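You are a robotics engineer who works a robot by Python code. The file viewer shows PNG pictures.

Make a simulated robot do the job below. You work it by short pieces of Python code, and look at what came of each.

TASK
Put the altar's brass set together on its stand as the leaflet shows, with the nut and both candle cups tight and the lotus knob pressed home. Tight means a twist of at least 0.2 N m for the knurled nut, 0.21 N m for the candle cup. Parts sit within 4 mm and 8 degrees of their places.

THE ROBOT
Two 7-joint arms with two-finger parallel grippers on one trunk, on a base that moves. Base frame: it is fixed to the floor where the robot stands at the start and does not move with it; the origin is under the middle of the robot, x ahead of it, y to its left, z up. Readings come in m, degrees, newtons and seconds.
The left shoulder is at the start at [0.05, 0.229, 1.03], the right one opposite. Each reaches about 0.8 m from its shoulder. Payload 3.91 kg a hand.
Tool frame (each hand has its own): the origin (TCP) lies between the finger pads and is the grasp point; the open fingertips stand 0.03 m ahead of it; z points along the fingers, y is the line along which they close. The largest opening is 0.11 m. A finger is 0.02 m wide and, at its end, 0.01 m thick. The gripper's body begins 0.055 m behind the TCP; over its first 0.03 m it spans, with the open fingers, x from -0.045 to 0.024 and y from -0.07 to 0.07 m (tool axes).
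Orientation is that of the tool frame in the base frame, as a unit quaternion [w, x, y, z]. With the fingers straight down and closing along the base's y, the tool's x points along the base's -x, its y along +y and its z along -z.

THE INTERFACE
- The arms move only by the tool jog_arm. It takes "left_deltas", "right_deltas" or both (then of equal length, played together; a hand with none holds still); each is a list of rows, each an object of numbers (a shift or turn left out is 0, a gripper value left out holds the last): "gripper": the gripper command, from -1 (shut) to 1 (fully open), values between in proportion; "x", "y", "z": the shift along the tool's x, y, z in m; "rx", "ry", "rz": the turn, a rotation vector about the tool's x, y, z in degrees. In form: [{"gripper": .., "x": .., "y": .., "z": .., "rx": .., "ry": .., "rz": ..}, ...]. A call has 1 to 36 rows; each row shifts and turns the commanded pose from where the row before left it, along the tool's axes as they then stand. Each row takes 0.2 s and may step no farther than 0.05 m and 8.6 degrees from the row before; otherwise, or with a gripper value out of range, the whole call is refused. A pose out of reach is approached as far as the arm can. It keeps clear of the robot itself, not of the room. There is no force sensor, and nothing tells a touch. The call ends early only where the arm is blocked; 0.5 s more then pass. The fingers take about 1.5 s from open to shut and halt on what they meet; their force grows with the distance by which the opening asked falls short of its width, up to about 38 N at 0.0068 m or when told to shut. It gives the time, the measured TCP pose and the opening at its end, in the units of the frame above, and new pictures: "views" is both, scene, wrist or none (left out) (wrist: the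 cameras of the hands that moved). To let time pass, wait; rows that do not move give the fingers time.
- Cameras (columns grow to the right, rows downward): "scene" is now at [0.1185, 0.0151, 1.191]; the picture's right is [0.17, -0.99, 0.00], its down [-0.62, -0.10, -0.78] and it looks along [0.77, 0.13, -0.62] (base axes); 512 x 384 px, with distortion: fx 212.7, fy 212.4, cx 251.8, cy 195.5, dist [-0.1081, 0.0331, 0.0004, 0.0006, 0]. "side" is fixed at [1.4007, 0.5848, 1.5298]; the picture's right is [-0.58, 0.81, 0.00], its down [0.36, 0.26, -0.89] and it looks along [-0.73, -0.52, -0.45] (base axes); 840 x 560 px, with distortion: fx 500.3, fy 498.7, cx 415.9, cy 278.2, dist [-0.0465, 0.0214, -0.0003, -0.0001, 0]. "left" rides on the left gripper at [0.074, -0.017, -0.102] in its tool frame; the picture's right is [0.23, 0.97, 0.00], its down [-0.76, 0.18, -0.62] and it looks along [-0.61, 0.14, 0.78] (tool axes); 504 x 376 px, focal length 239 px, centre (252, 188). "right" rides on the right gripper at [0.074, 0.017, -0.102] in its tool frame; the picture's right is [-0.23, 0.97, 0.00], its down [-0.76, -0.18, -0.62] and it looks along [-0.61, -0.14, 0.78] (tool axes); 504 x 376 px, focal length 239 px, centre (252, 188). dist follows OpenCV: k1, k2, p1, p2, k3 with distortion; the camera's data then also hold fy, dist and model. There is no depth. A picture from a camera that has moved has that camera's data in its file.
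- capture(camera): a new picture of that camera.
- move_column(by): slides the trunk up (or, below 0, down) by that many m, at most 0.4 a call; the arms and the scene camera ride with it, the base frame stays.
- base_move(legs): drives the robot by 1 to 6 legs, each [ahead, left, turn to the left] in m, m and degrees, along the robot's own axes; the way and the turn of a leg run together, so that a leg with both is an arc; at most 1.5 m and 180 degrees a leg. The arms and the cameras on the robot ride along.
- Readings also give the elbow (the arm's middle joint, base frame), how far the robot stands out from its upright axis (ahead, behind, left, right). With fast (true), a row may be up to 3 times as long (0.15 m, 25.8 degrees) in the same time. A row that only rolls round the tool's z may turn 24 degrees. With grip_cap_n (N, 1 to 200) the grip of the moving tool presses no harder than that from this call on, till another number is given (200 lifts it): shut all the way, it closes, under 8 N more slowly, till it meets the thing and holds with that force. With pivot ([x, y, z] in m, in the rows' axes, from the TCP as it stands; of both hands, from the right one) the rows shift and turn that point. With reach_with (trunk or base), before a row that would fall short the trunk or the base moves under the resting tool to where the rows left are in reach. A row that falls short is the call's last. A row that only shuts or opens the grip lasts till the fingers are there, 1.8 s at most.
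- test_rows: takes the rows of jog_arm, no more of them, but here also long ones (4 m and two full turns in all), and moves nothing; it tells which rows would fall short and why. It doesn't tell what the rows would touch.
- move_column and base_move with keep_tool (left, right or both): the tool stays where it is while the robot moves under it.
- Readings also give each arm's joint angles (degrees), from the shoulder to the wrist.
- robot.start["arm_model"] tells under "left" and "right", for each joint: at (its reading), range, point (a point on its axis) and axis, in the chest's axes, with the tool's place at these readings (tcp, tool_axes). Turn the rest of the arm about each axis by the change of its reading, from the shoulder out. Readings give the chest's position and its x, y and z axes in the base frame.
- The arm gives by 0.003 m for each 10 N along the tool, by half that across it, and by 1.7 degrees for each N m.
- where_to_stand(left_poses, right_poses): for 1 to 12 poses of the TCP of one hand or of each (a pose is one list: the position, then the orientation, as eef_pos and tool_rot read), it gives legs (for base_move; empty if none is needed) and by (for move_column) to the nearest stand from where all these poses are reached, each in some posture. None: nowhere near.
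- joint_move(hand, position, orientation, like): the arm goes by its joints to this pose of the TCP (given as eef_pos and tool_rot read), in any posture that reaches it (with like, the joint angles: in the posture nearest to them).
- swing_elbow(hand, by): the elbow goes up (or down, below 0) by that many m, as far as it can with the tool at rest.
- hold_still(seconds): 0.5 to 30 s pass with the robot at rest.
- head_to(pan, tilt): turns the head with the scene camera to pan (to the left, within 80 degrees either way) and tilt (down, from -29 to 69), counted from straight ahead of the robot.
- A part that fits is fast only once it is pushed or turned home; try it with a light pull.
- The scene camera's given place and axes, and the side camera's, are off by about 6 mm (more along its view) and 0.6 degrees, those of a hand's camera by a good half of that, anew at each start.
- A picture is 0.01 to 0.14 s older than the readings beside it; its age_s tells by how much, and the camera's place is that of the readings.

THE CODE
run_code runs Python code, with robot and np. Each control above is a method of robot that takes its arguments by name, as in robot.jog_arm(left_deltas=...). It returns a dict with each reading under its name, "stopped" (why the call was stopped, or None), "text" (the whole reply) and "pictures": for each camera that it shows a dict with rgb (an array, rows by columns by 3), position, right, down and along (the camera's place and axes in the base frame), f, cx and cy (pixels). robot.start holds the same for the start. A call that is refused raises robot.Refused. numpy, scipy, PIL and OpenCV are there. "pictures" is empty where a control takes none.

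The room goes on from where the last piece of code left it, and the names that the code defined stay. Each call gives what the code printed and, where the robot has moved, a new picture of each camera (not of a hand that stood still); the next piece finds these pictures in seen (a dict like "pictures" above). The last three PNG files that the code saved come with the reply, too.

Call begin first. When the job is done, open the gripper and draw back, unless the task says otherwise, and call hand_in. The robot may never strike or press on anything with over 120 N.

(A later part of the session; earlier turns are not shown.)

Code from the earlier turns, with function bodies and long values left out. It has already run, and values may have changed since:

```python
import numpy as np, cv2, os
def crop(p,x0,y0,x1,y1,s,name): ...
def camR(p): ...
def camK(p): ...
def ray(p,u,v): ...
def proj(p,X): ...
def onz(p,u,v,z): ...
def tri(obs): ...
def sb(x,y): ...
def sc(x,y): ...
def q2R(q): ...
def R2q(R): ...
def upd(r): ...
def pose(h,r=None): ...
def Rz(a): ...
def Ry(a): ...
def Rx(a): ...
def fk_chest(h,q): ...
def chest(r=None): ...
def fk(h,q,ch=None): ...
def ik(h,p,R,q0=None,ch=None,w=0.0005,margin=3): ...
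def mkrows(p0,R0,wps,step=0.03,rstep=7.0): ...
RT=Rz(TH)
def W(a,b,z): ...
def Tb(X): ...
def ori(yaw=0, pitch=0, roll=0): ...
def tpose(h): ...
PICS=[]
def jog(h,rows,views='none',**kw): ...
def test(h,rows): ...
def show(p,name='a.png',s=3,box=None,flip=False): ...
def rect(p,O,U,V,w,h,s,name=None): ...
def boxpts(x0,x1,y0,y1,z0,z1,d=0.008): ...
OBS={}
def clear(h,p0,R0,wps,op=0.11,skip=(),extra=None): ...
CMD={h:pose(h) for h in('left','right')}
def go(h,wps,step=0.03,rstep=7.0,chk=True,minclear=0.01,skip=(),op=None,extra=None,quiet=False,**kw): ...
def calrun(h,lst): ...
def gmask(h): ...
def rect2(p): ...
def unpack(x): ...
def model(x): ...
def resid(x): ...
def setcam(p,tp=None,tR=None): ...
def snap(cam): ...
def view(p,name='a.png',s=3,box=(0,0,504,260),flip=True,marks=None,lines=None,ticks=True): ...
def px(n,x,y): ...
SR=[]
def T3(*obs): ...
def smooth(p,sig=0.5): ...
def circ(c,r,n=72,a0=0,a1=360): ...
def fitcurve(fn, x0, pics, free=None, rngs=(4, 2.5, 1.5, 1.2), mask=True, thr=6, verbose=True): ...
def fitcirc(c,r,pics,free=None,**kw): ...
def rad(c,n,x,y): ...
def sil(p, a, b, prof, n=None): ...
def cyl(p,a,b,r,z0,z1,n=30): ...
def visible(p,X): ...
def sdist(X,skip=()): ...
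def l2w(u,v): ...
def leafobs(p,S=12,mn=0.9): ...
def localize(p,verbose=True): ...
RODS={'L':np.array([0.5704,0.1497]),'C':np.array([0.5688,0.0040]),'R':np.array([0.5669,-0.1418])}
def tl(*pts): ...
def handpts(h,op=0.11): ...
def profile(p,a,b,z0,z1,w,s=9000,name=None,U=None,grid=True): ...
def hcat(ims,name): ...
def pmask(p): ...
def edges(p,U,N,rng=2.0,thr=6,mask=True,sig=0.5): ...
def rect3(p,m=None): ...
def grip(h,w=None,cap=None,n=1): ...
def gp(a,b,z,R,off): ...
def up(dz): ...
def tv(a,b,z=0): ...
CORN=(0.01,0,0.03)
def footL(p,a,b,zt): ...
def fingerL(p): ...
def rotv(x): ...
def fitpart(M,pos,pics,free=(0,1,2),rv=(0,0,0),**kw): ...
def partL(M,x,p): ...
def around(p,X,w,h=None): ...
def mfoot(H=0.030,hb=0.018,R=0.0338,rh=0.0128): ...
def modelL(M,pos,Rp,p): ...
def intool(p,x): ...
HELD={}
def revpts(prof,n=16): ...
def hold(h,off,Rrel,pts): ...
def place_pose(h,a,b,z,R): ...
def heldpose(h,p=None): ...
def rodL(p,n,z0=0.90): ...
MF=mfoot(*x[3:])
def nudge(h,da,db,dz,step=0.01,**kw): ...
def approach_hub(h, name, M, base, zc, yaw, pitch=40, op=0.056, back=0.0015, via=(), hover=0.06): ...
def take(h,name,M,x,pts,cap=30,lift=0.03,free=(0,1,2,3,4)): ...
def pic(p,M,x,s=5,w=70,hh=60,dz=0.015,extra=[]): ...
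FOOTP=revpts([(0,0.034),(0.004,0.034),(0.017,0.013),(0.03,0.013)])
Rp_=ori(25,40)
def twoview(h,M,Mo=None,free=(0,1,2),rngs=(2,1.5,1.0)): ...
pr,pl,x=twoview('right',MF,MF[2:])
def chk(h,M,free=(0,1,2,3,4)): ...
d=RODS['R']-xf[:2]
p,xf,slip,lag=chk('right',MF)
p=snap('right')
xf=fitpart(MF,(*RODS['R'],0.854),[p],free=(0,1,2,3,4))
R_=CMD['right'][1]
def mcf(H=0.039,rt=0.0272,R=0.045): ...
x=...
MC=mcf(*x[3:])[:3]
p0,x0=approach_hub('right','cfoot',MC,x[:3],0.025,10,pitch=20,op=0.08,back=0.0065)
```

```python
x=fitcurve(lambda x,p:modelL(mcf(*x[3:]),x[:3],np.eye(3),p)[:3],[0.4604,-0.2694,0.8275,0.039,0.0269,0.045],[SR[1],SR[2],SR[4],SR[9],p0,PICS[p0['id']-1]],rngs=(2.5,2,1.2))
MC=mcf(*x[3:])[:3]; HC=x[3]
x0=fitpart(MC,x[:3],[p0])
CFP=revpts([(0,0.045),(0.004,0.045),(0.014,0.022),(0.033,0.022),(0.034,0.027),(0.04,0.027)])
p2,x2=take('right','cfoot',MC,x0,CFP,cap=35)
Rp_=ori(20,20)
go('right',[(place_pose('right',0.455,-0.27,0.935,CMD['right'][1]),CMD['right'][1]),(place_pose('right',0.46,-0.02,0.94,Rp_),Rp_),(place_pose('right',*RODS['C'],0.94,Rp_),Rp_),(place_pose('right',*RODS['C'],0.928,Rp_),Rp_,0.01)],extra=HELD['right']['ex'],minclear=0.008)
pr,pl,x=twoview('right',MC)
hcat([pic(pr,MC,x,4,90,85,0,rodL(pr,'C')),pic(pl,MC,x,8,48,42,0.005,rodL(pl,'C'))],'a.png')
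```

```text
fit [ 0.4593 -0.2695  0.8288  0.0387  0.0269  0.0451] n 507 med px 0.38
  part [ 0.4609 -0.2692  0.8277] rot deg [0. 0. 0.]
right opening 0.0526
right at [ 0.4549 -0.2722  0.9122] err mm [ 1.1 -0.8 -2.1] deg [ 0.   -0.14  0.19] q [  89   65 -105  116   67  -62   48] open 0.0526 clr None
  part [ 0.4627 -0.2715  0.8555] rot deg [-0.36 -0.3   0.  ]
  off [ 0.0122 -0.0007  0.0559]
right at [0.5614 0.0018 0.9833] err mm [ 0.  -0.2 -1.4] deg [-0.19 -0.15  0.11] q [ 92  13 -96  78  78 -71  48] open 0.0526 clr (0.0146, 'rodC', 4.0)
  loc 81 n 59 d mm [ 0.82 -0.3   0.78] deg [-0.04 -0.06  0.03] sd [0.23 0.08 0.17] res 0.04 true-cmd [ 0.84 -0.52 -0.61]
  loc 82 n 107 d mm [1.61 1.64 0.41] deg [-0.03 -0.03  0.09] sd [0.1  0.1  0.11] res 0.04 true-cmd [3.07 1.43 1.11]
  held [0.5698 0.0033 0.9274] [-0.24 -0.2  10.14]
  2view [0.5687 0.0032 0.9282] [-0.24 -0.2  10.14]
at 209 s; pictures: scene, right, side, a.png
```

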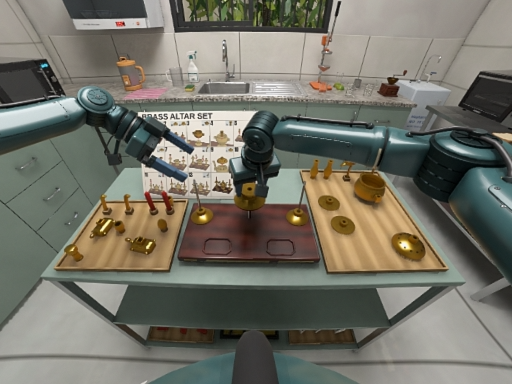

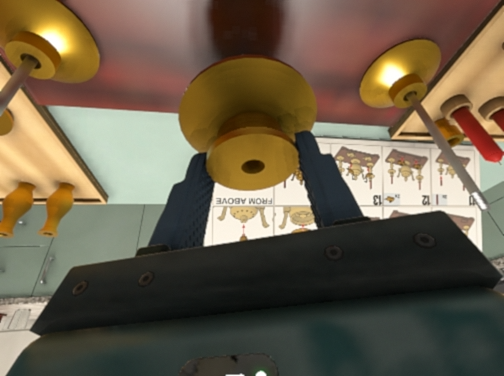

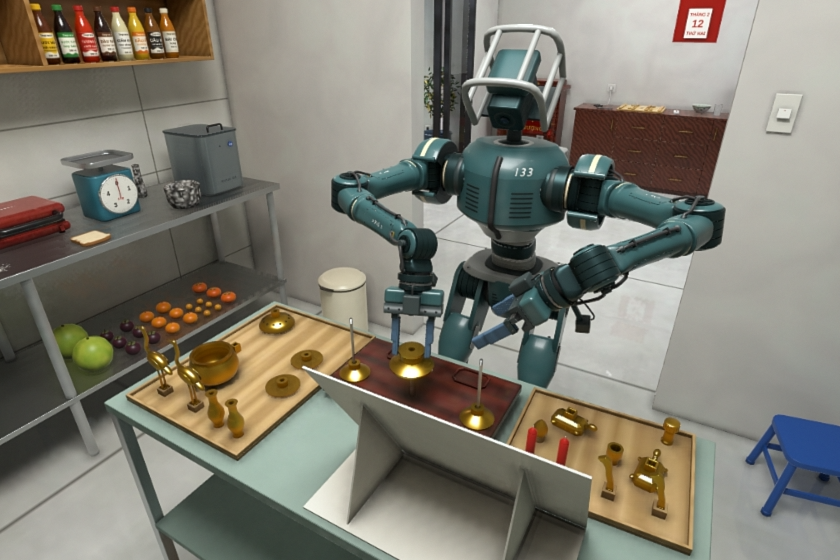

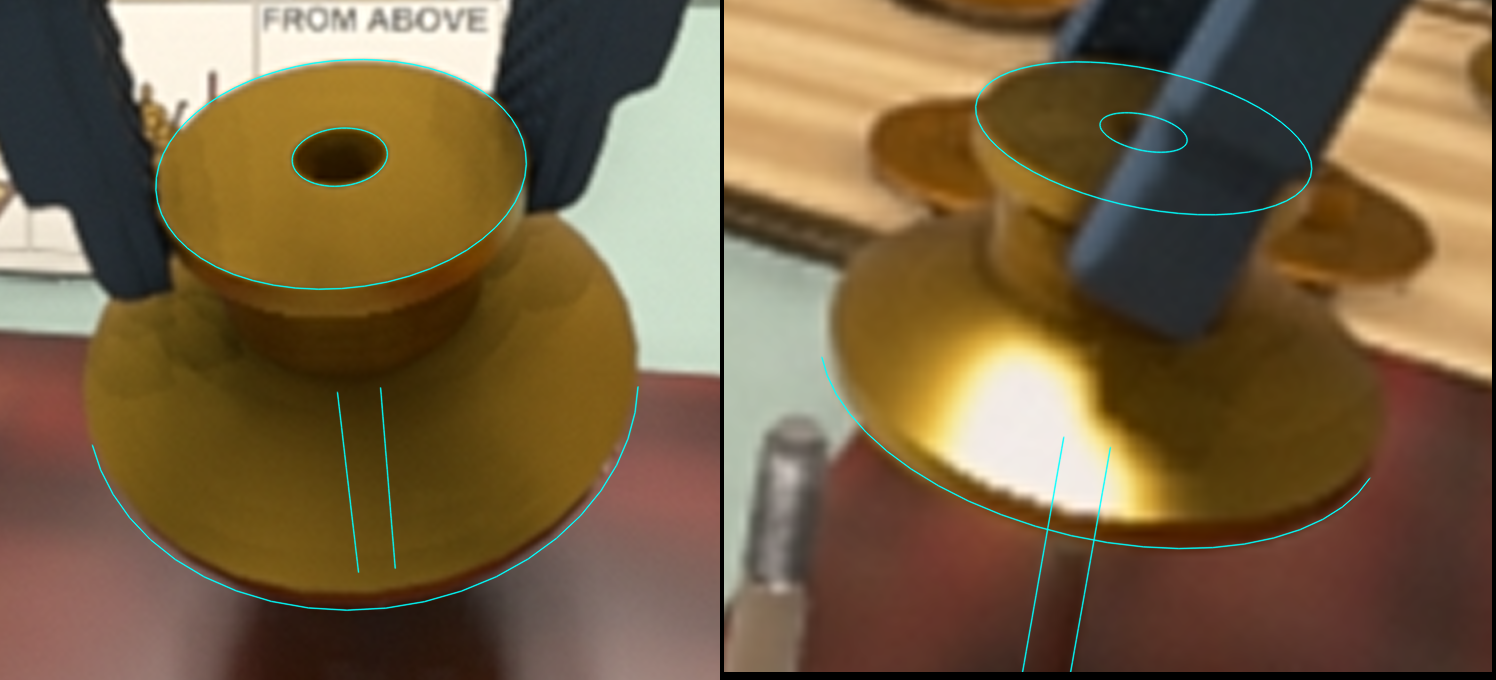

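```python
HELD['right']['off']=intool(pr,x)[0]
nudge('right',0.0002,0.0008,-0.008); nudge('right',0,0,-0.022,step=0.003)
p,xf,slip,lag=chk('right',MC,free=(0,1,2)); assert abs(slip[2])<0.002 and lag[2]<0.002
nudge('right',0,0,-(heldpose('right',p)[2]-0.859),step=0.006)
p,xf,slip,lag=chk('right',MC,free=(0,1,2)); assert abs(slip[2])<0.002 and lag[2]<0.002
nudge('right',0,0,-(heldpose('right',p)[2]-0.8533),step=0.002)
grip('right',0.08)
p=snap('right'); localize(p); xf=fitpart(MC,(*RODS['C'],0.854),[p],free=(0,1,2))
im=pic(p,MC,xf,4,90,85,0.02,rodL(p,'C'))
OBS['cfootC']=(*RODS['C'],0.028,0.8,0.894); OBS['cfootC_b']=(*RODS['C'],0.046,0.8,0.864)
go('right',[(CMD['right'][0]+up(0.06),CMD['right'][1],0.015),(W(0.46,-0.05,1.04),ori(10,20)),(W(0.55,-0.33,1.05),ori(0,20))],minclear=0.005)
print(robot.where_to_stand(right_poses=[[*map(float,W(0.703,-0.429,0.90)),*R2q(ori(0,0))]])['text'])
for pit in(0,10,20,30,40):
    for yaw in(0,-25): print(pit,yaw,ik('right',W(0.703,-0.429,0.90),ori(yaw,pit)))
hcat([im],'a.png')
```

```text
right at [0.563  0.0023 0.9736] err mm [ 1.4 -0.6 -3.1] deg [-0.32 -0.03  0.07] q [ 91  13 -96  78  77 -71  48] open 0.0526 clr None
right at [0.5615 0.0023 0.9549] err mm [-0.1 -0.5  0.2] deg [-0.21 -0.15  0.22] q [ 89  13 -97  78  75 -69  48] open 0.0526 clr None
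  loc 83 n 44 d mm [ 1.24 -0.46 -1.02] deg [-0.07 -0.01 -0.1 ] sd [0.25 0.08 0.19] res 0.04 true-cmd [ 1.11 -0.98 -0.81]
  part [0.5702 0.0038 0.8972] rot deg [-0.28 -0.15 10.12]
  slip mm [ 1.   0.3 -0.8]
right at [0.562  0.0025 0.9144] err mm [ 0.4 -0.4 -1.3] deg [-0.21 -0.15  0.22] q [ 84  12 -99  76  72 -65  49] open 0.0526 clr None
  loc 84 n 13 d mm [1.35 0.07 0.33] deg [-0.03 -0.02 -0.04] sd [0.29 0.09 0.2 ] res 0.06 true-cmd [ 1.75 -0.31 -1.02]
  part [0.5709 0.0044 0.858 ] rot deg [-0.25 -0.17 10.17]
  slip mm [ 1.1  0.2 -0.8]
right at [0.5617 0.0032 0.9098] err mm [ 0.1  0.4 -0.4] deg [-0.21 -0.15  0.22] q [ 84  12 -99  75  71 -65  49] open 0.0526 clr None
right opening 0.0798
  loc 85 n 12 d mm [-0.19 -0.55 -0.31] deg [-0.02  0.01 -0.01] sd [0.24 0.17 0.19] res 0.05 true-cmd [ 1.5  -0.16 -0.35]
  part [0.5696 0.0044 0.8547] rot deg [0. 0. 0.]
right at [ 0.5513 -0.3312  1.0501] err mm [ 1.3 -1.2  0.1] deg [0.02 0.15 0.13] q [ 99  58 -94  92  84 -77  35] open 0.0798 clr (0.0105, 'cfootC', 0.0)
legs: [[0.0, -0.3, 0.0], [0.0, 0.0, 60.0]]
by: 0.0
0 0 (array([ 81.6489,  20.4423, -93.568 ,   7.5035,  94.6505, -70.2947, -12.9462]), np.float64(0.043283773008426674), np.float64(11.11759040620131))
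0 -25 (array([ 81.4935,  20.4516, -91.2641,   7.5024,  92.3982, -70.4479,  12.062 ]), np.float64(0.04326964731212875), np.float64(11.113616792224915))
10 0 (array([ 80.8326,  21.2165, -91.2571,   7.5051,  95.4588, -64.4839, -14.3419]), np.float64(0.02741636956850116), np.float64(6.7597549075778085))
10 -25 (array([ 80.8582,  20.0446, -90.916 ,   7.5027,  90.1771, -64.6087,  12.9936]), np.float64(0.02679055994807546), np.float64(6.592735095731405))
20 0 (array([ 79.8043,  22.0513, -89.8975,   7.5079,  97.9971, -58.1582, -16.6272]), np.float64(0.0116950642916669), np.float64(2.722776825062311))
20 -25 (array([ 79.9115,  19.5832, -89.4156,   7.505 ,  86.4048, -58.3676,  14.4889]), np.float64(0.010306269726593306), np.float64(2.3848770788902196))
30 0 (array([ 77.3809,  30.7458, -85.4634,  23.4658,  92.3995, -49.5967,  -9.7099]), np.float64(3.842643546273051e-06), np.float64(0.0007850133997179394))
30 -25 (array([ 79.8672,  28.9826, -95.5042,  27.8222,  80.0171, -50.4122,  30.5306]), np.float64(2.2127124417316596e-06), np.float64(0.0003844338651873509))
40 0 (array([ 75.3669,  40.3979, -88.7561,  41.5867,  87.4875, -36.1977,   1.9382]), np.float64(1.4626797705877033e-06), np.float64(0.0002937276058037247))
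40 -25 (array([ 79.6302,  36.4725, -99.1365,  44.5774,  63.9424, -42.5782,  50.4346]), np.float64(7.25481695028277e-07), np.float64(8.570466966118838e-05))
at 220 s; pictures: scene, right, side, a.png
```

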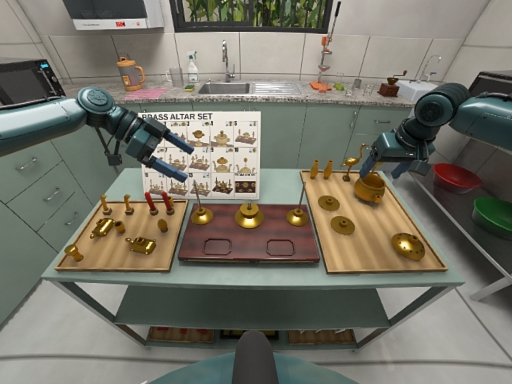

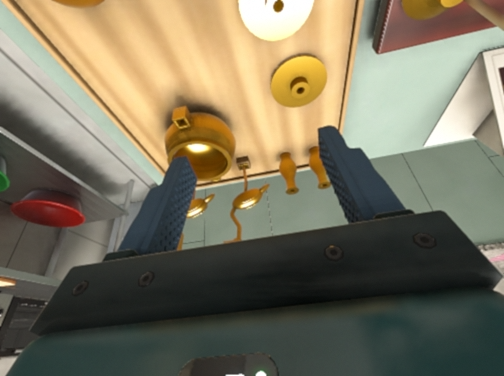

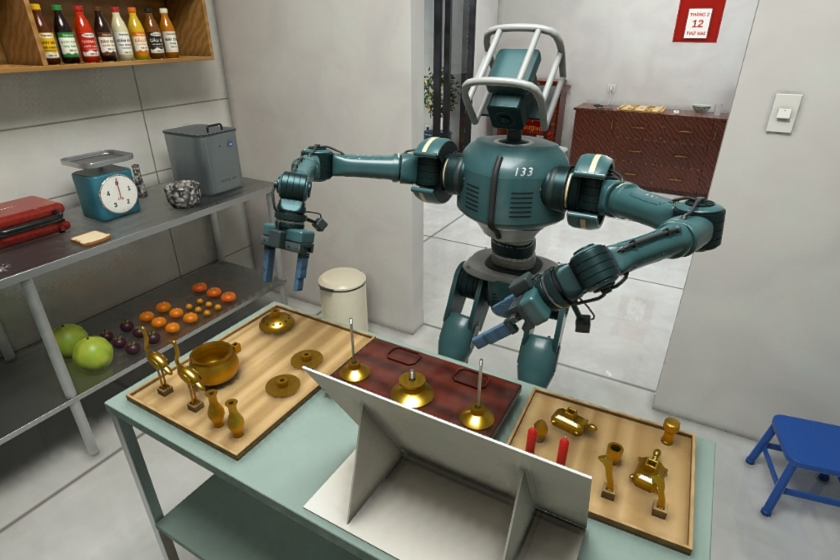

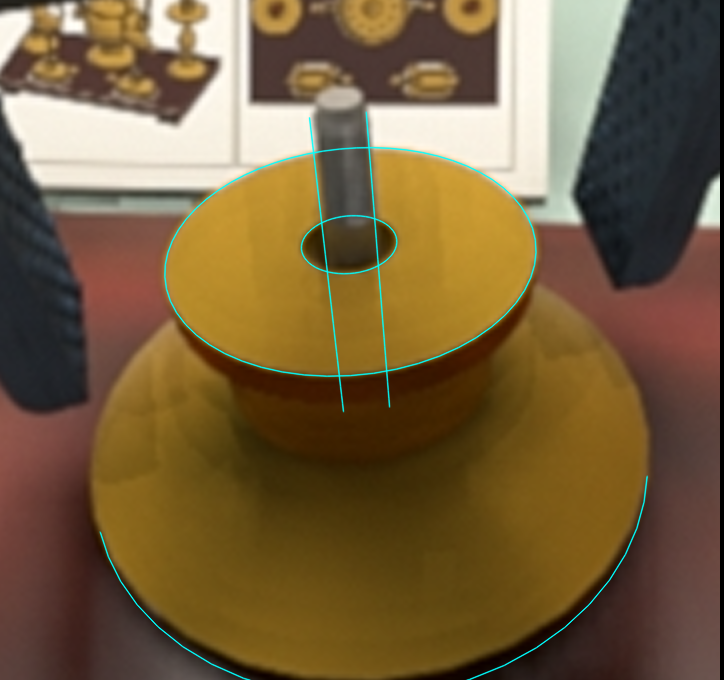

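```python
go('right',[(W(0.67,-0.40,1.045),ori(-10,22))]); q1=snap('right')
go('right',[(W(0.68,-0.27,1.03),ori(-15,30))]); q2=snap('right')
view(q1,'a.png',box=(60,0,440,230)); view(q2,'b.png',box=(60,0,440,230));
```

```text
right at [ 0.6713 -0.3988  1.0449] err mm [ 1.3  1.2 -0.1] deg [-0.02 -0.03  0.09] q [ 94  39 -91  47  84 -72  19] open 0.0798 clr (0.0134, 'cranes', 1.0)
Traceback (most recent call last):
  File "code43", line 3, in <module>
    go('right',[(W(0.68,-0.27,1.03),ori(-15,30))]); q2=snap('right')
    ~~^^^^^^^^^^^^^^^^^^^^^^^^^^^^^^^^^^^^^^^^^^^^
  File "code9", line 48, in go
    if c[0]<minclear: raise RuntimeError('clearance %s'%(c,))
                      ^^^^^^^^^^^^^^^^^^^^^^^^^^^^^^^^^^^^^^^
RuntimeError: clearance (0.0031, 'cranes', 1.0)
at 222 s; pictures: scene, right, side
```

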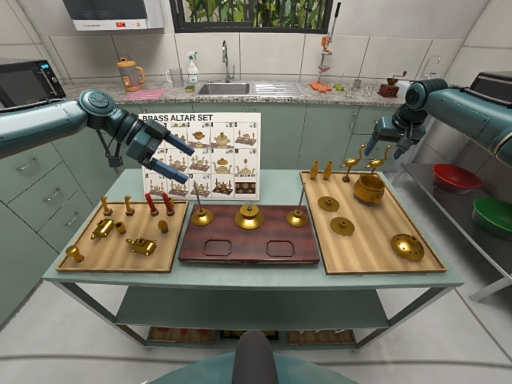

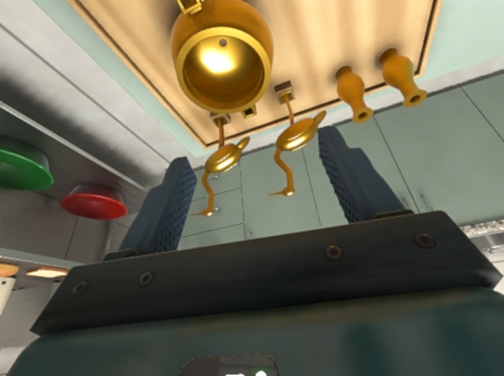

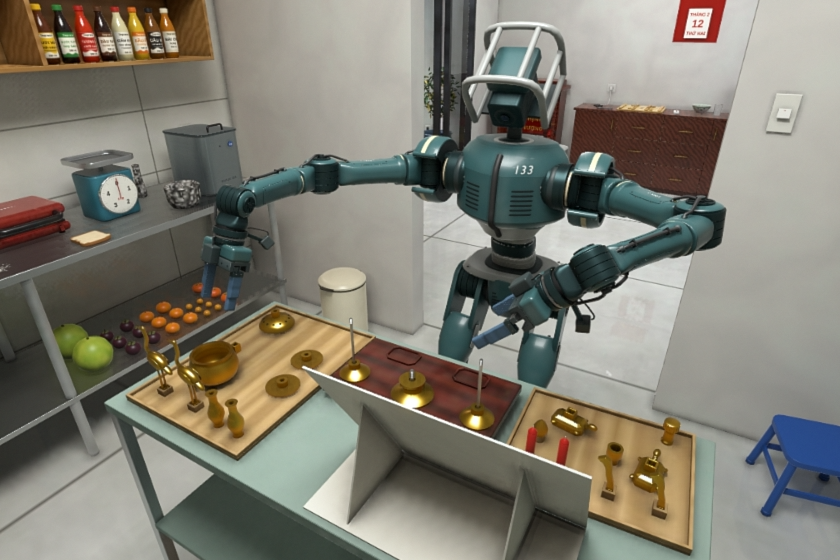

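```python
go('right',[(W(0.68,-0.27,1.05),ori(-15,28))]); q2=snap('right')
view(q1,'a.png',box=(130,0,450,230)); view(q2,'b.png',box=(40,0,360,230));
```

```text
right at [ 0.6813 -0.2697  1.0497] err mm [ 1.3  0.3 -0.3] deg [-0.32 -0.04 -0.11] q [ 96  31 -95  60  75 -71  47] open 0.0798 clr (0.0134, 'cranes', 0.0)
at 223 s; pictures: scene, right, side, a.png, b.png
```

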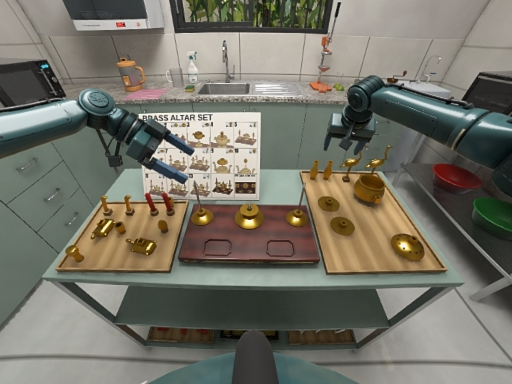

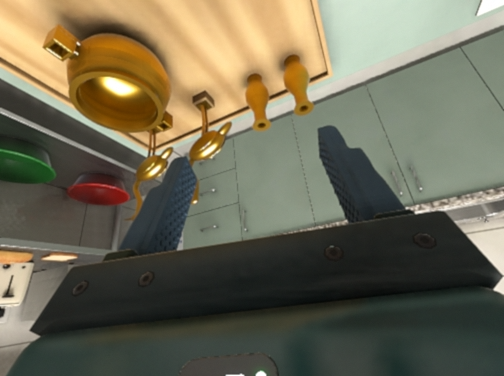

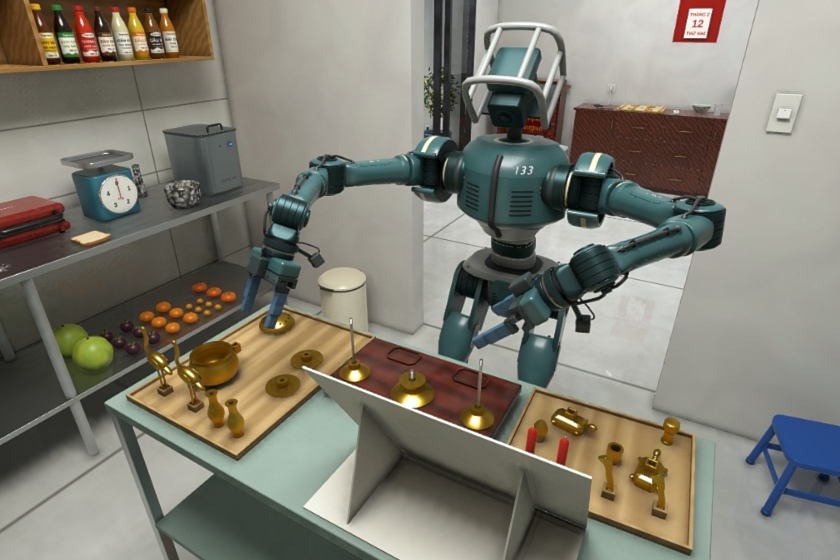

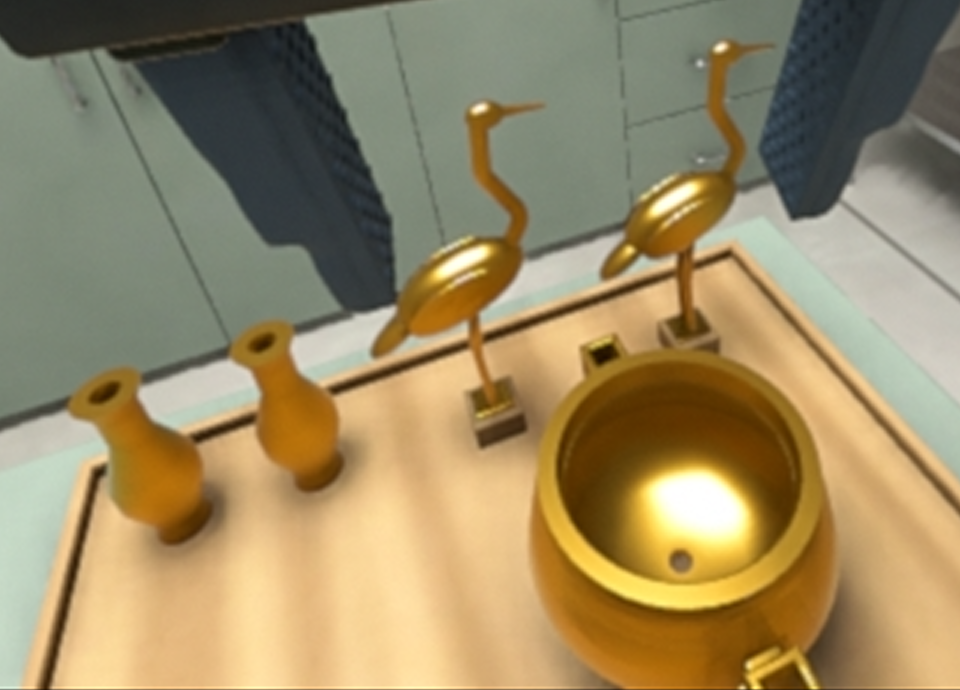

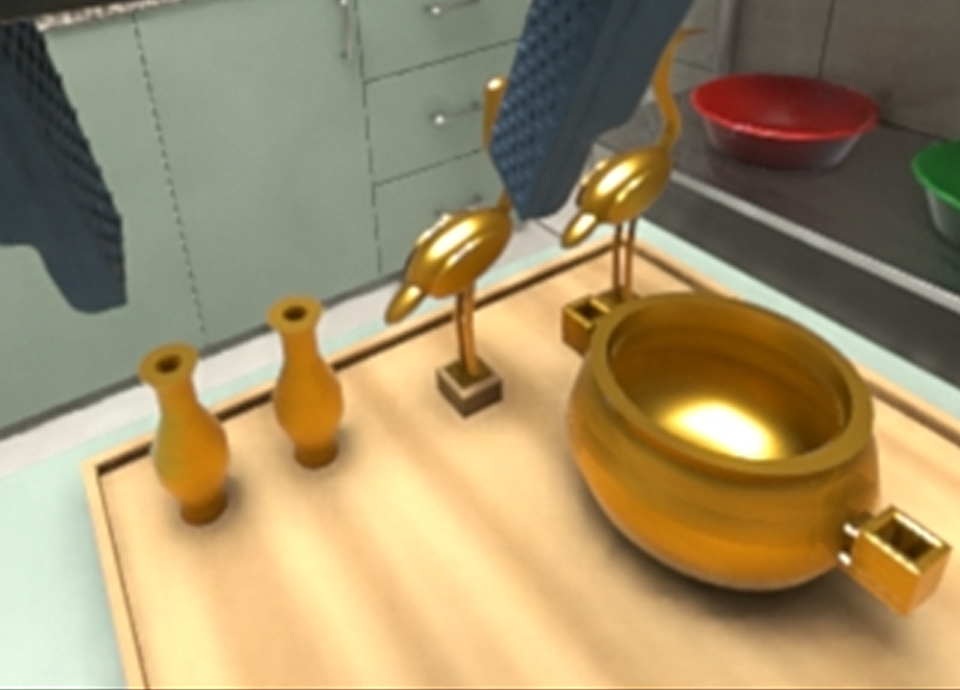

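```python
print('stem1',T3(px('a',104,392),px('b',169,364)),'stem2',T3(px('a',262,342),px('b',295,313)))
print('crane1 holder',T3(px('a',492,400),px('b',469,372)),'tail1',T3(px('a',375,355),px('b',390,320)),'tail2',T3(px('a',604,277),px('b',566,244)),'beak2',T3(px('a',775,45),px('b',705,31)))
ef=T3(px('a',603,351),px('b',585,312)); print('ear far',ef, 'ear near',Tb(onz(*px('b',905,537),0.8813)))
def mbowl(H=0.0665,ro=0.047,ri=0.041): return [('c',H,ro,180),('c',H,ri,180)]
BP=[q1,q2,SR[3],SR[9]]
x=fitcurve(lambda x,p:modelL(mbowl(*x[3:]),x[:3],np.eye(3),p),[0.7045,-0.4305,0.827,0.0665,0.0468,0.0408],BP,free=[0,1,3,4,5],rngs=(2,1.5,1.2)); XB=x
MB=mbowl(*x[3:])
for q in BP: fitpart(MB,x[:3],[q])
c=W(x[0],x[1],0.833)
hcat([view(q1,None,s=16,box=around(q1,c,16),lines=[circ((x[0],x[1],0.827),0.005),circ((x[0],x[1],0.833),0.005)]),view(q1,None,s=16,box=around(q1,c,16)),view(q1,None,s=4,box=around(q1,W(x[0],x[1],0.88),64),lines=partL(MB,x[:3],q1))],'a.png')
```

```text
stem1 (array([ 0.8051, -0.2494,  0.911 ]), np.float64(0.1)) stem2 (array([ 0.8051, -0.3035,  0.9107]), np.float64(0.4))
crane1 holder (array([ 0.7931, -0.3817,  0.8483]), np.float64(0.3)) tail1 (array([ 0.7933, -0.3417,  0.8971]), np.float64(0.7)) tail2 (array([ 0.7919, -0.4393,  0.8983]), np.float64(0.8)) beak2 (array([ 0.7944, -0.5236,  0.9849]), np.float64(0.4))
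ear far (array([ 0.7679, -0.4278,  0.8807]), np.float64(0.1)) ear near [ 0.6394 -0.429   0.8813]
  fit [ 0.7013 -0.4271  0.827   0.0718  0.0452  0.0389] n 336 med px 0.25
  part [ 0.7013 -0.427   0.827 ] rot deg [0. 0. 0.]
  part [ 0.7017 -0.4263  0.8281] rot deg [0. 0. 0.]
  part [ 0.7012 -0.4276  0.8267] rot deg [0. 0. 0.]
  part [ 0.6984 -0.4188  0.8314] rot deg [0. 0. 0.]
at 223 s; pictures: a.png
```

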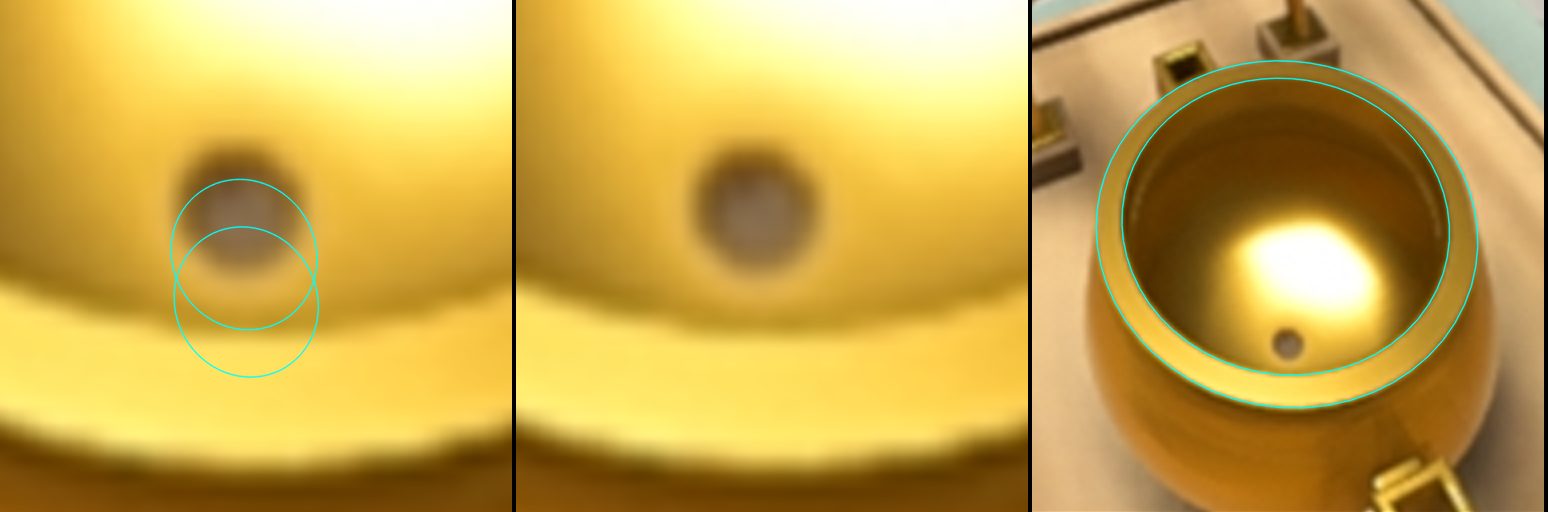

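```python
del OBS['cranes'],OBS['vases']
OBS.update({'stem1':(0.8051,-0.2494,0.018,0.8,0.912),'stem2':(0.8051,-0.3035,0.018,0.8,0.912)})
for n,b in(('crane1',-0.3817),('crane2',-0.4795)):
    OBS[n+'_leg']=(0.793,b,0.014,0.8,0.91); OBS[n+'_tail']=(0.793,b+0.03,0.012,0.893,0.925); OBS[n+'_body']=(0.793,b+0.008,0.016,0.9,0.935); OBS[n+'_chest']=(0.793,b-0.015,0.016,0.91,0.99); OBS[n+'_beak']=(0.793,b-0.037,0.01,0.975,0.992)
OBS['bowl']=(0.7035,-0.4282,0.047,0.8,0.897); OBS['bowl_belly']=(0.7035,-0.4282,0.055,0.8,0.874); OBS['bowl_e1']=(0.639,-0.427,0.013,0.8,0.882); OBS['bowl_e2']=(0.768,-0.428,0.013,0.8,0.882)
Rg=ori(-40,35); f=Rz(-40)@np.array([1,0,0.])
G=gp(*(np.array([0.7035,-0.4282,0.8845])-f*0.003),Rg,CORN)
print(ik('right',G,Rg))
grip('right',0.11)
go('right',[(G+up(0.10),Rg),(G+up(0.03),Rg,0.015)],minclear=0.005)
q3=snap('right')
BP=[q1,q2,SR[3],q3,SR[4],SR[-1]]
x=fitcurve(lambda x,p:modelL(mbowl(*x[3:]),x[:3],np.eye(3),p),[0.7035,-0.4282,0.827,0.069,0.046,0.040],BP,free=[0,1,3,4,5],rngs=(3,2,1.5,1.2)); XB=x; MB=mbowl(*x[3:])
xq=fitpart(MB,x[:3],[q3])
hcat([view(q3,None,s=5,box=(130,40,380,215),lines=partL(MB,x[:3],q3)+fingerL(q3))],'a.png')
```

```text
(array([  82.2808,   31.9134, -100.2373,   41.2221,   64.7761,  -55.4409,   62.6715]), np.float64(2.1090625316836626e-07), np.float64(6.327470429047345e-05))
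right opening 0.1096
right at [ 0.6941 -0.4219  0.9449] err mm [-0.2 -1.4  0.1] deg [-0.14  0.32  0.01] q [ 84  33 -97  42  64 -59  61] open 0.1096 clr (0.0192, 'bowl', 2.0)
  fit [ 0.702  -0.4275  0.827   0.0707  0.0455  0.0391] n 397 med px 0.35
  part [ 0.702  -0.4295  0.8246] rot deg [0. 0. 0.]
at 227 s; pictures: scene, right, side, a.png
```

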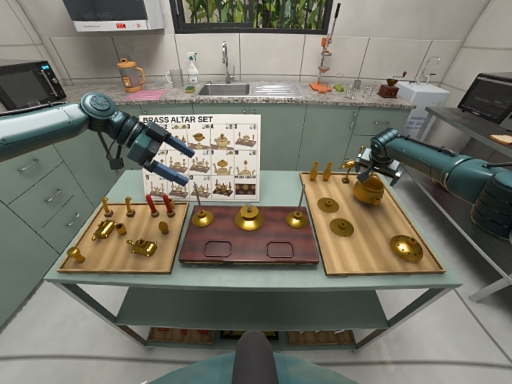

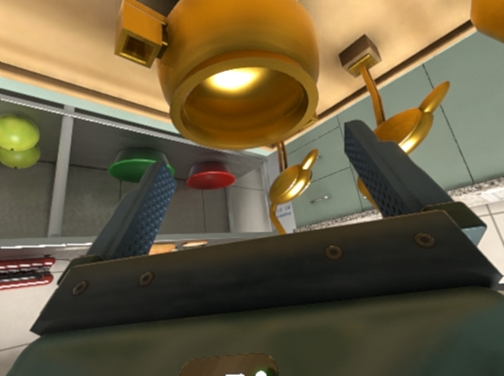

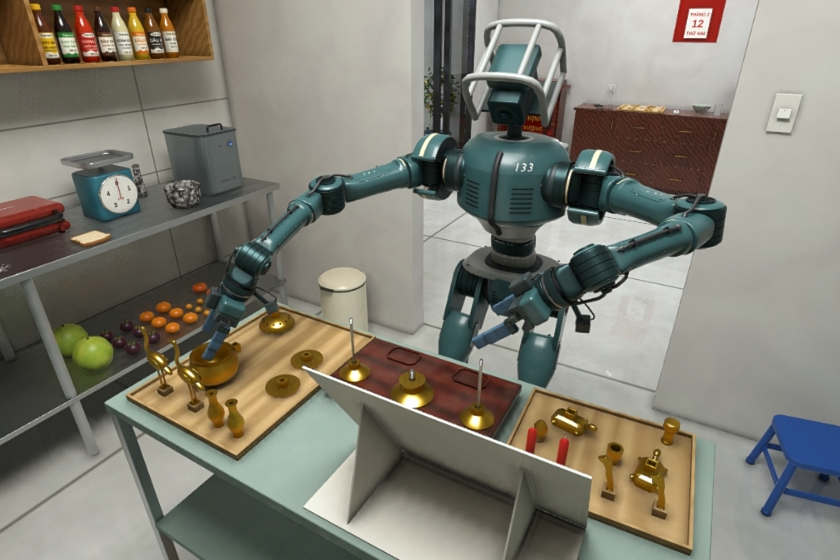

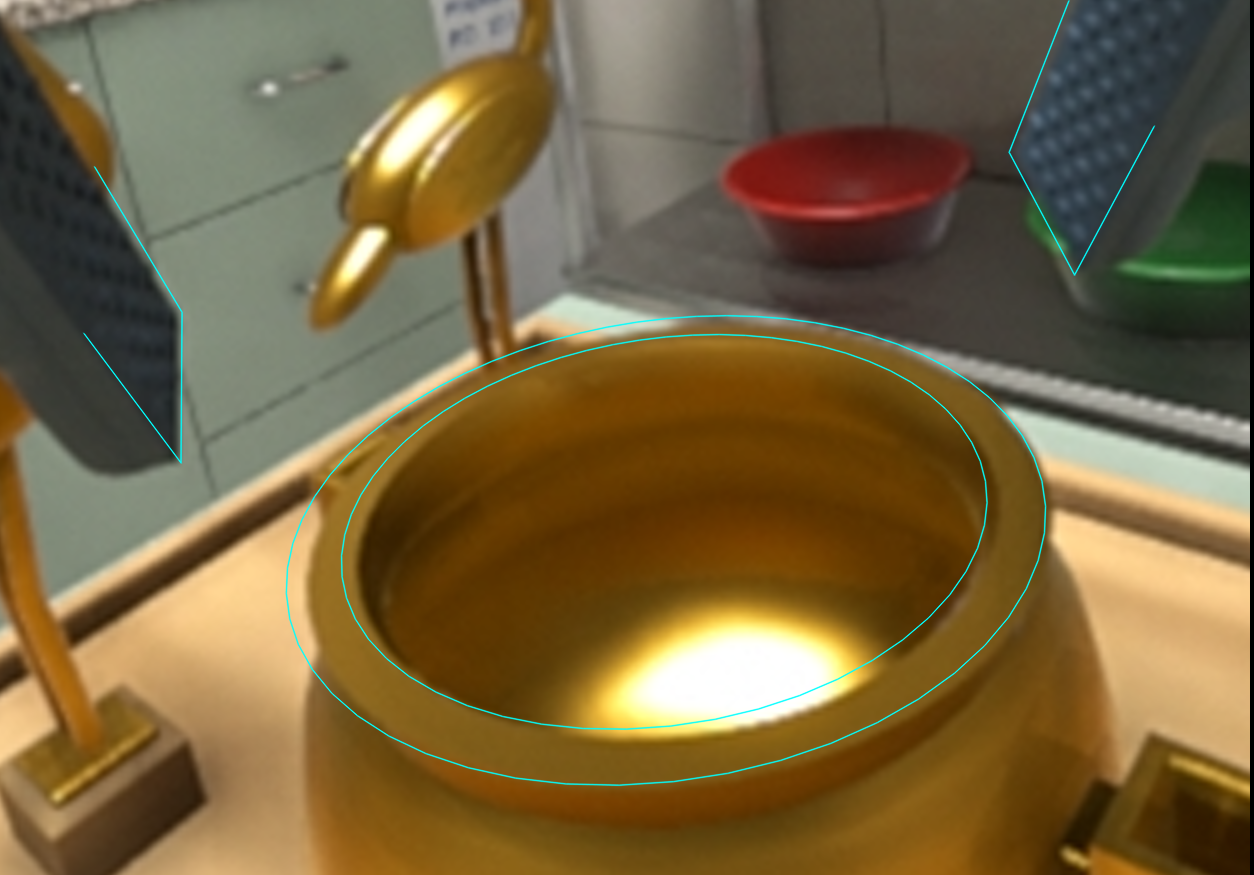

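```python
def crossfit(M,x0,pics,ref=(0,0,0),rngs=(3,2,1.5,1.0),show=True):
    obs=[];xs=[]
    for q in pics:
        y=fitcurve(lambda x,p:modelL(M,x[:3],np.eye(3),p),list(x0[:3]),[q],rngs=rngs,verbose=False); xs.append(y); obs.append((q,*proj(q,W(*(y+ref)))[0]))
    X,res=tri(obs); sc=[np.linalg.norm(X-q['position'])/np.linalg.norm(W(*(y+ref))-q['position']) for q,y in zip(pics,xs)]
    print('  cross',Tb(X),'res px',[tuple(r) for r in np.array(res).tolist()],'scale',np.round(sc,3)); return Tb(X),np.median(sc),xs
MB=mbowl(0.069,0.0455,0.0392)
c,sc,xs=crossfit(MB,(0.7030,-0.4290,0.8265),[q1,q2,SR[3],q3,SR[-1]],ref=(0,0,0.069))
hcat([view(q,None,s=s_,box=around(q,W(*c),w_,w_*0.8),lines=partL(MB,y,q)) for q,y,s_,w_ in zip([q1,q2,q3],[xs[0],xs[1],xs[3]],(4,4,3),(62,62,85))],'a.png')
```

```text
cross [ 0.703  -0.4288  0.8957] res px [(-0.9, 0.1), (-0.0, -1.4), (0.3, -0.4), (2.1, 0.4), (-0.6, 1.1)] scale [1.008 1.008 1.006 0.999 0.991]
at 227 s; pictures: a.png
```

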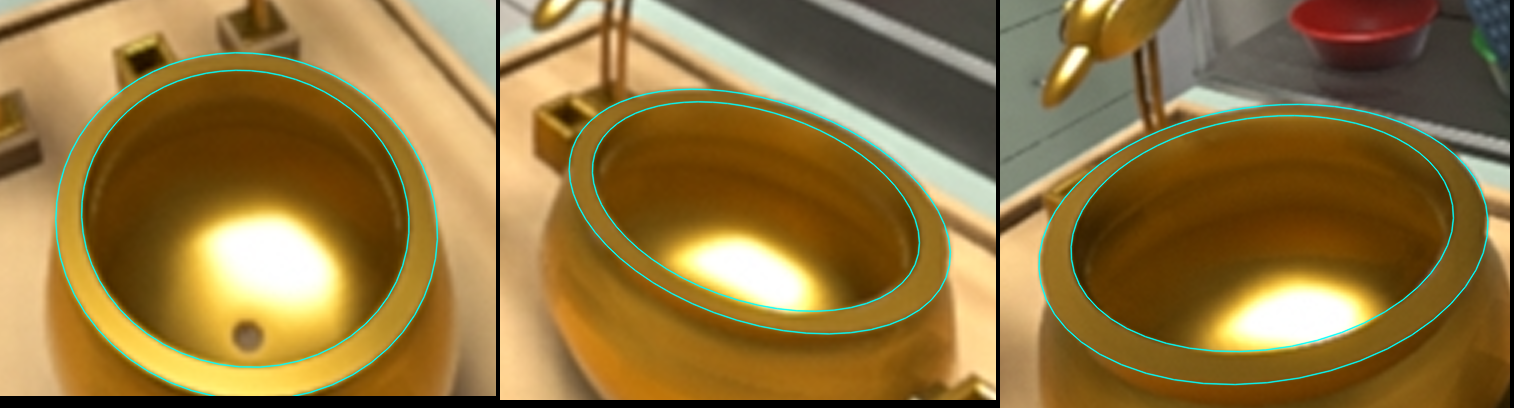

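```python
MB=mbowl(0.069,0.0457,0.0394)
def descend(h,M,x,zc,yaw,back,tol=0.006,corner=CORN):
    f=Rz(yaw)@np.array([1,0,0.]); p=snap(h); x=fitpart(M,x[:3],[p],rv=x[3:6] if len(x)>5 else (0,0,0))
    d=x[:3]-f*back+up(zc)-Tb(p['T'][0]+p['T'][1]@corner); print('  d',np.round(d*1000,1)); assert np.abs(d[:2]).max()<tol
    nudge(h,d[0],d[1],0); nudge(h,0,0,d[2],step=0.005)
    p=snap(h); x=fitpart(M,x[:3],[p],rv=x[3:6]); print('  corner rel base',np.round((Tb(p['T'][0]+p['T'][1]@corner)-x[:3])*1000,1)); return p,x
p0,x0=descend('right',MB,xs[3],0.069-0.011,-40,0.0045)
BOWLP=np.vstack([revpts([(0,0.028),(0.015,0.046),(0.033,0.055),(0.06,0.046),(0.069,0.046)],24),boxpts(0.054,0.075,-0.009,0.009,0.033,0.055),boxpts(-0.075,-0.054,-0.009,0.009,0.033,0.055)])
grip('right',None,cap=200)
p1=snap('right'); x1=fitpart(MB,x0[:3],[p1]); print(intool(p1,x1)[0])
nudge('right',0,0,0.012,step=0.003)
p2=snap('right'); x2=fitpart(MB,x1[:3]+up(0.011),[p2]); print(intool(p2,x2)[0])
hcat([view(q,None,s=3.5,box=(110,30,370,200),lines=partL(MB,xx,q)) for q,xx in((p1,x1),(p2,x2))],'a.png')
```

```text
part [ 0.7024 -0.43    0.8258] rot deg [0. 0. 0.]
  d [ -1.8   0.7 -30.8]
right at [ 0.6923 -0.4205  0.9459] err mm [-0.1 -0.7  1.1] deg [-0.14  0.32  0.01] q [ 84  33 -98  43  63 -59  62] open 0.1096 clr None
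right at [ 0.6937 -0.4207  0.9143] err mm [ 1.3 -0.8  0.2] deg [-0.14  0.32  0.01] q [ 80  31 -97  40  62 -56  62] open 0.1096 clr None
  part [ 0.7034 -0.4303  0.8271] rot deg [0. 0. 0.]
  corner rel base [-3.   3.8 56.8]
right opening 0.0901
  part [ 0.7039 -0.4302  0.8269] rot deg [0. 0. 0.]
[0.0387 0.0001 0.0797]
right at [ 0.694  -0.4194  0.9255] err mm [ 1.5  0.4 -0.6] deg [ 0.04  0.36 -0.07] q [ 81  32 -96  41  62 -57  62] open 0.0901 clr None
  part [ 0.7049 -0.4289  0.8377] rot deg [0. 0. 0.]
[0.0381 0.0001 0.0804]
at 232 s; pictures: scene, right, side, a.png
```

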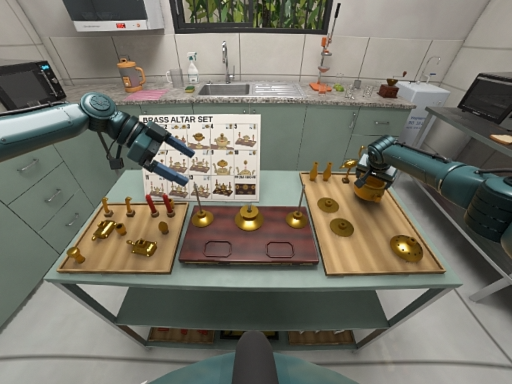

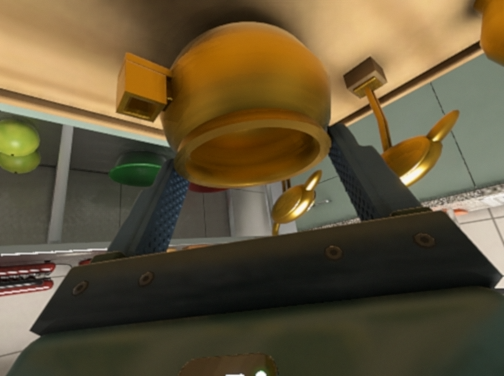

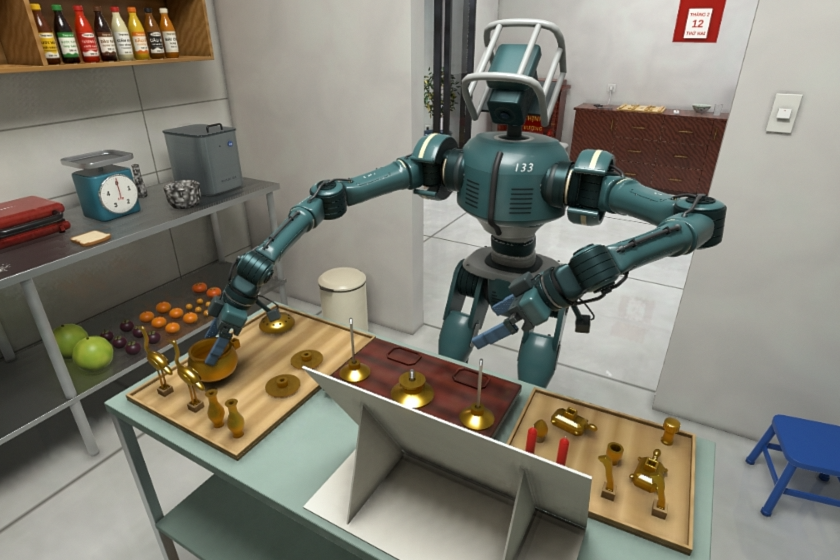

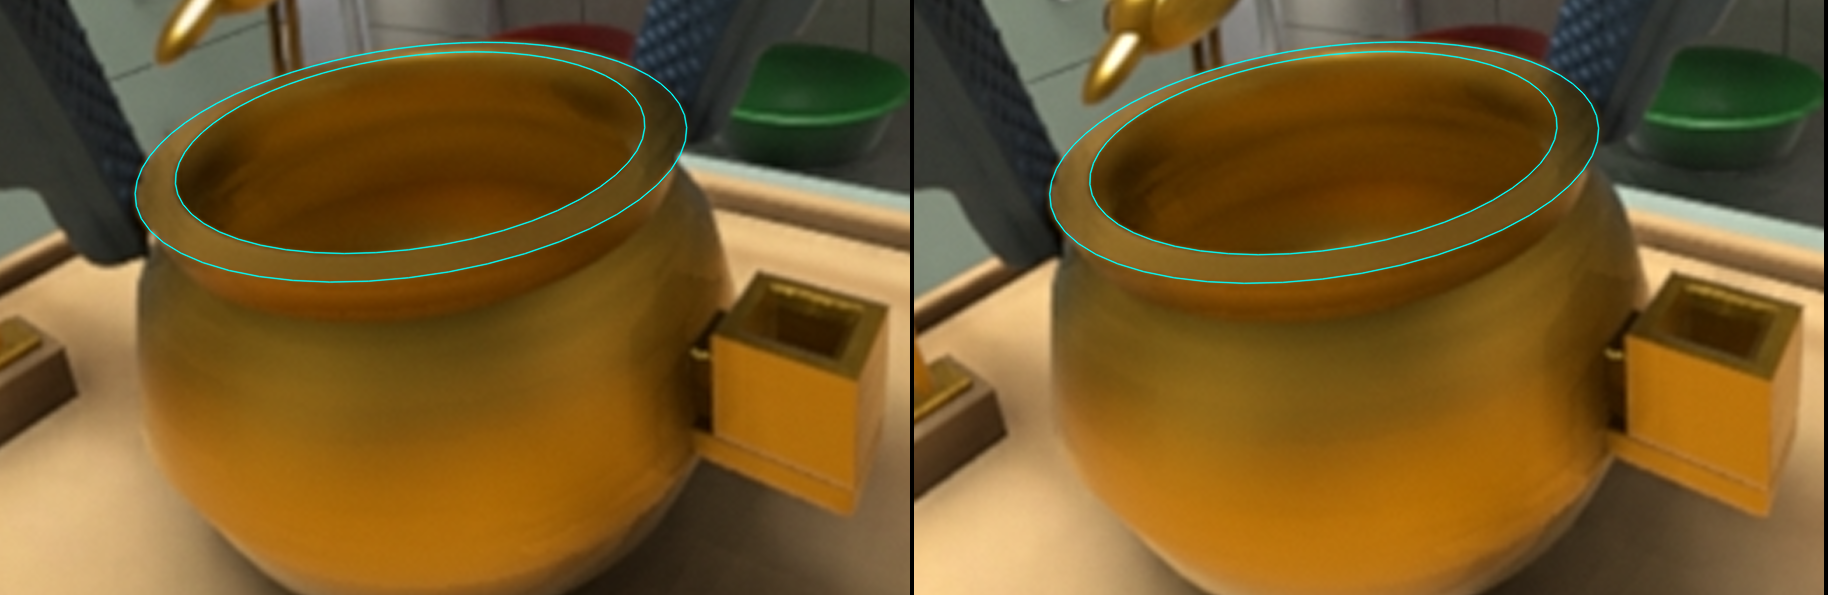

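```python
view(p1,'z.png',s=3.5,box=(110,30,370,200)); os.remove('z.png')
for dz in(0.0137,0.0147,0.0157):
    C4=np.array([Tb(onz(*px('z',*u),x1[2]+0.069-dz)) for u in[(758,273),(888,307),(857,378),(713,338)]])-x1[:3]
    c=C4.mean(0); print(dz,np.round(C4[:,:2]*1000,1).tolist(),'centre',c,np.degrees(np.arctan2(-c[1],-c[0])))
for k in [k for k in OBS if k.startswith('bowl')]: OBS.pop(k)
hold('right',(intool(p2,x2)[0]+intool(p1,x1)[0])/2,Rg.T@RT,BOWLP)
R1=ori(0,35); R2=ori(49.5,35)
go('right',[(CMD['right'][0]+up(0.03),Rg,0.008),(place_pose('right',0.62,-0.39,0.91,Rg),Rg,0.012),(place_pose('right',0.48,-0.30,0.935,R1),R1,0.015)],rstep=4,extra=HELD['right']['ex'],minclear=0.004)
go('right',[(place_pose('right',0.455,-0.12,0.94,R2),R2,0.015),(place_pose('right',0.48,0.0,0.94,R2),R2,0.015),(place_pose('right',*RODS['C'],0.94,R2),R2,0.012),(place_pose('right',*RODS['C'],0.926,R2),R2,0.006)],rstep=4,extra=HELD['right']['ex'],minclear=0.008)
pr,pl,x=twoview('right',MB)
hcat([pic(pr,MB,x,3.5,125,95,0.035,rodL(pr,'C')),pic(pl,MB,x,6,70,55,0.035,rodL(pl,'C'))],'a.png')
```

```text
0.0137 [[-57.2, -4.4], [-73.1, -4.5], [-73.0, 10.6], [-57.0, 11.7]] centre [-0.0651  0.0034  0.0553] -2.949200419011522
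0.0147 [[-56.8, -5.9], [-72.9, -5.9], [-72.7, 9.4], [-56.6, 10.4]] centre [-0.0647  0.002   0.0543] -1.7756171742227673
0.0157 [[-56.3, -7.3], [-72.6, -7.4], [-72.5, 8.1], [-56.1, 9.2]] centre [-0.0644  0.0007  0.0533] -0.5871865861539526
right at [ 0.4654 -0.3     1.0232] err mm [-0.2  0.   0.6] deg [-0.12 -0.19  0.05] q [ 90  74 -92 125  59 -67  58] open 0.0901 clr (0.0064, 'crane2_tail', 0.0)
right at [ 0.5598 -0.0071  1.0115] err mm [ 0.3 -0.1 -2.1] deg [-0.05  0.04  0.13] q [ 88  26 -90  89  79 -55  16] open 0.0901 clr (0.0105, 'rodC', 4.0)
  loc 93 n 72 d mm [ 0.76 -0.46  0.27] deg [-0.06 -0.04 -0.01] sd [0.21 0.08 0.21] res 0.05 true-cmd [ 1.1  -0.57 -1.8 ]
  loc 94 n 108 d mm [1.61 1.71 0.37] deg [ 0.03 -0.1   0.11] sd [0.11 0.1  0.12] res 0.04 true-cmd [3.17 1.48 0.97]
  held [0.5699 0.0033 0.9242] [-0.11  0.   89.62]
  2view [0.5703 0.0032 0.924 ] [-0.11  0.   89.62]
at 244 s; pictures: scene, right, side, a.png
```

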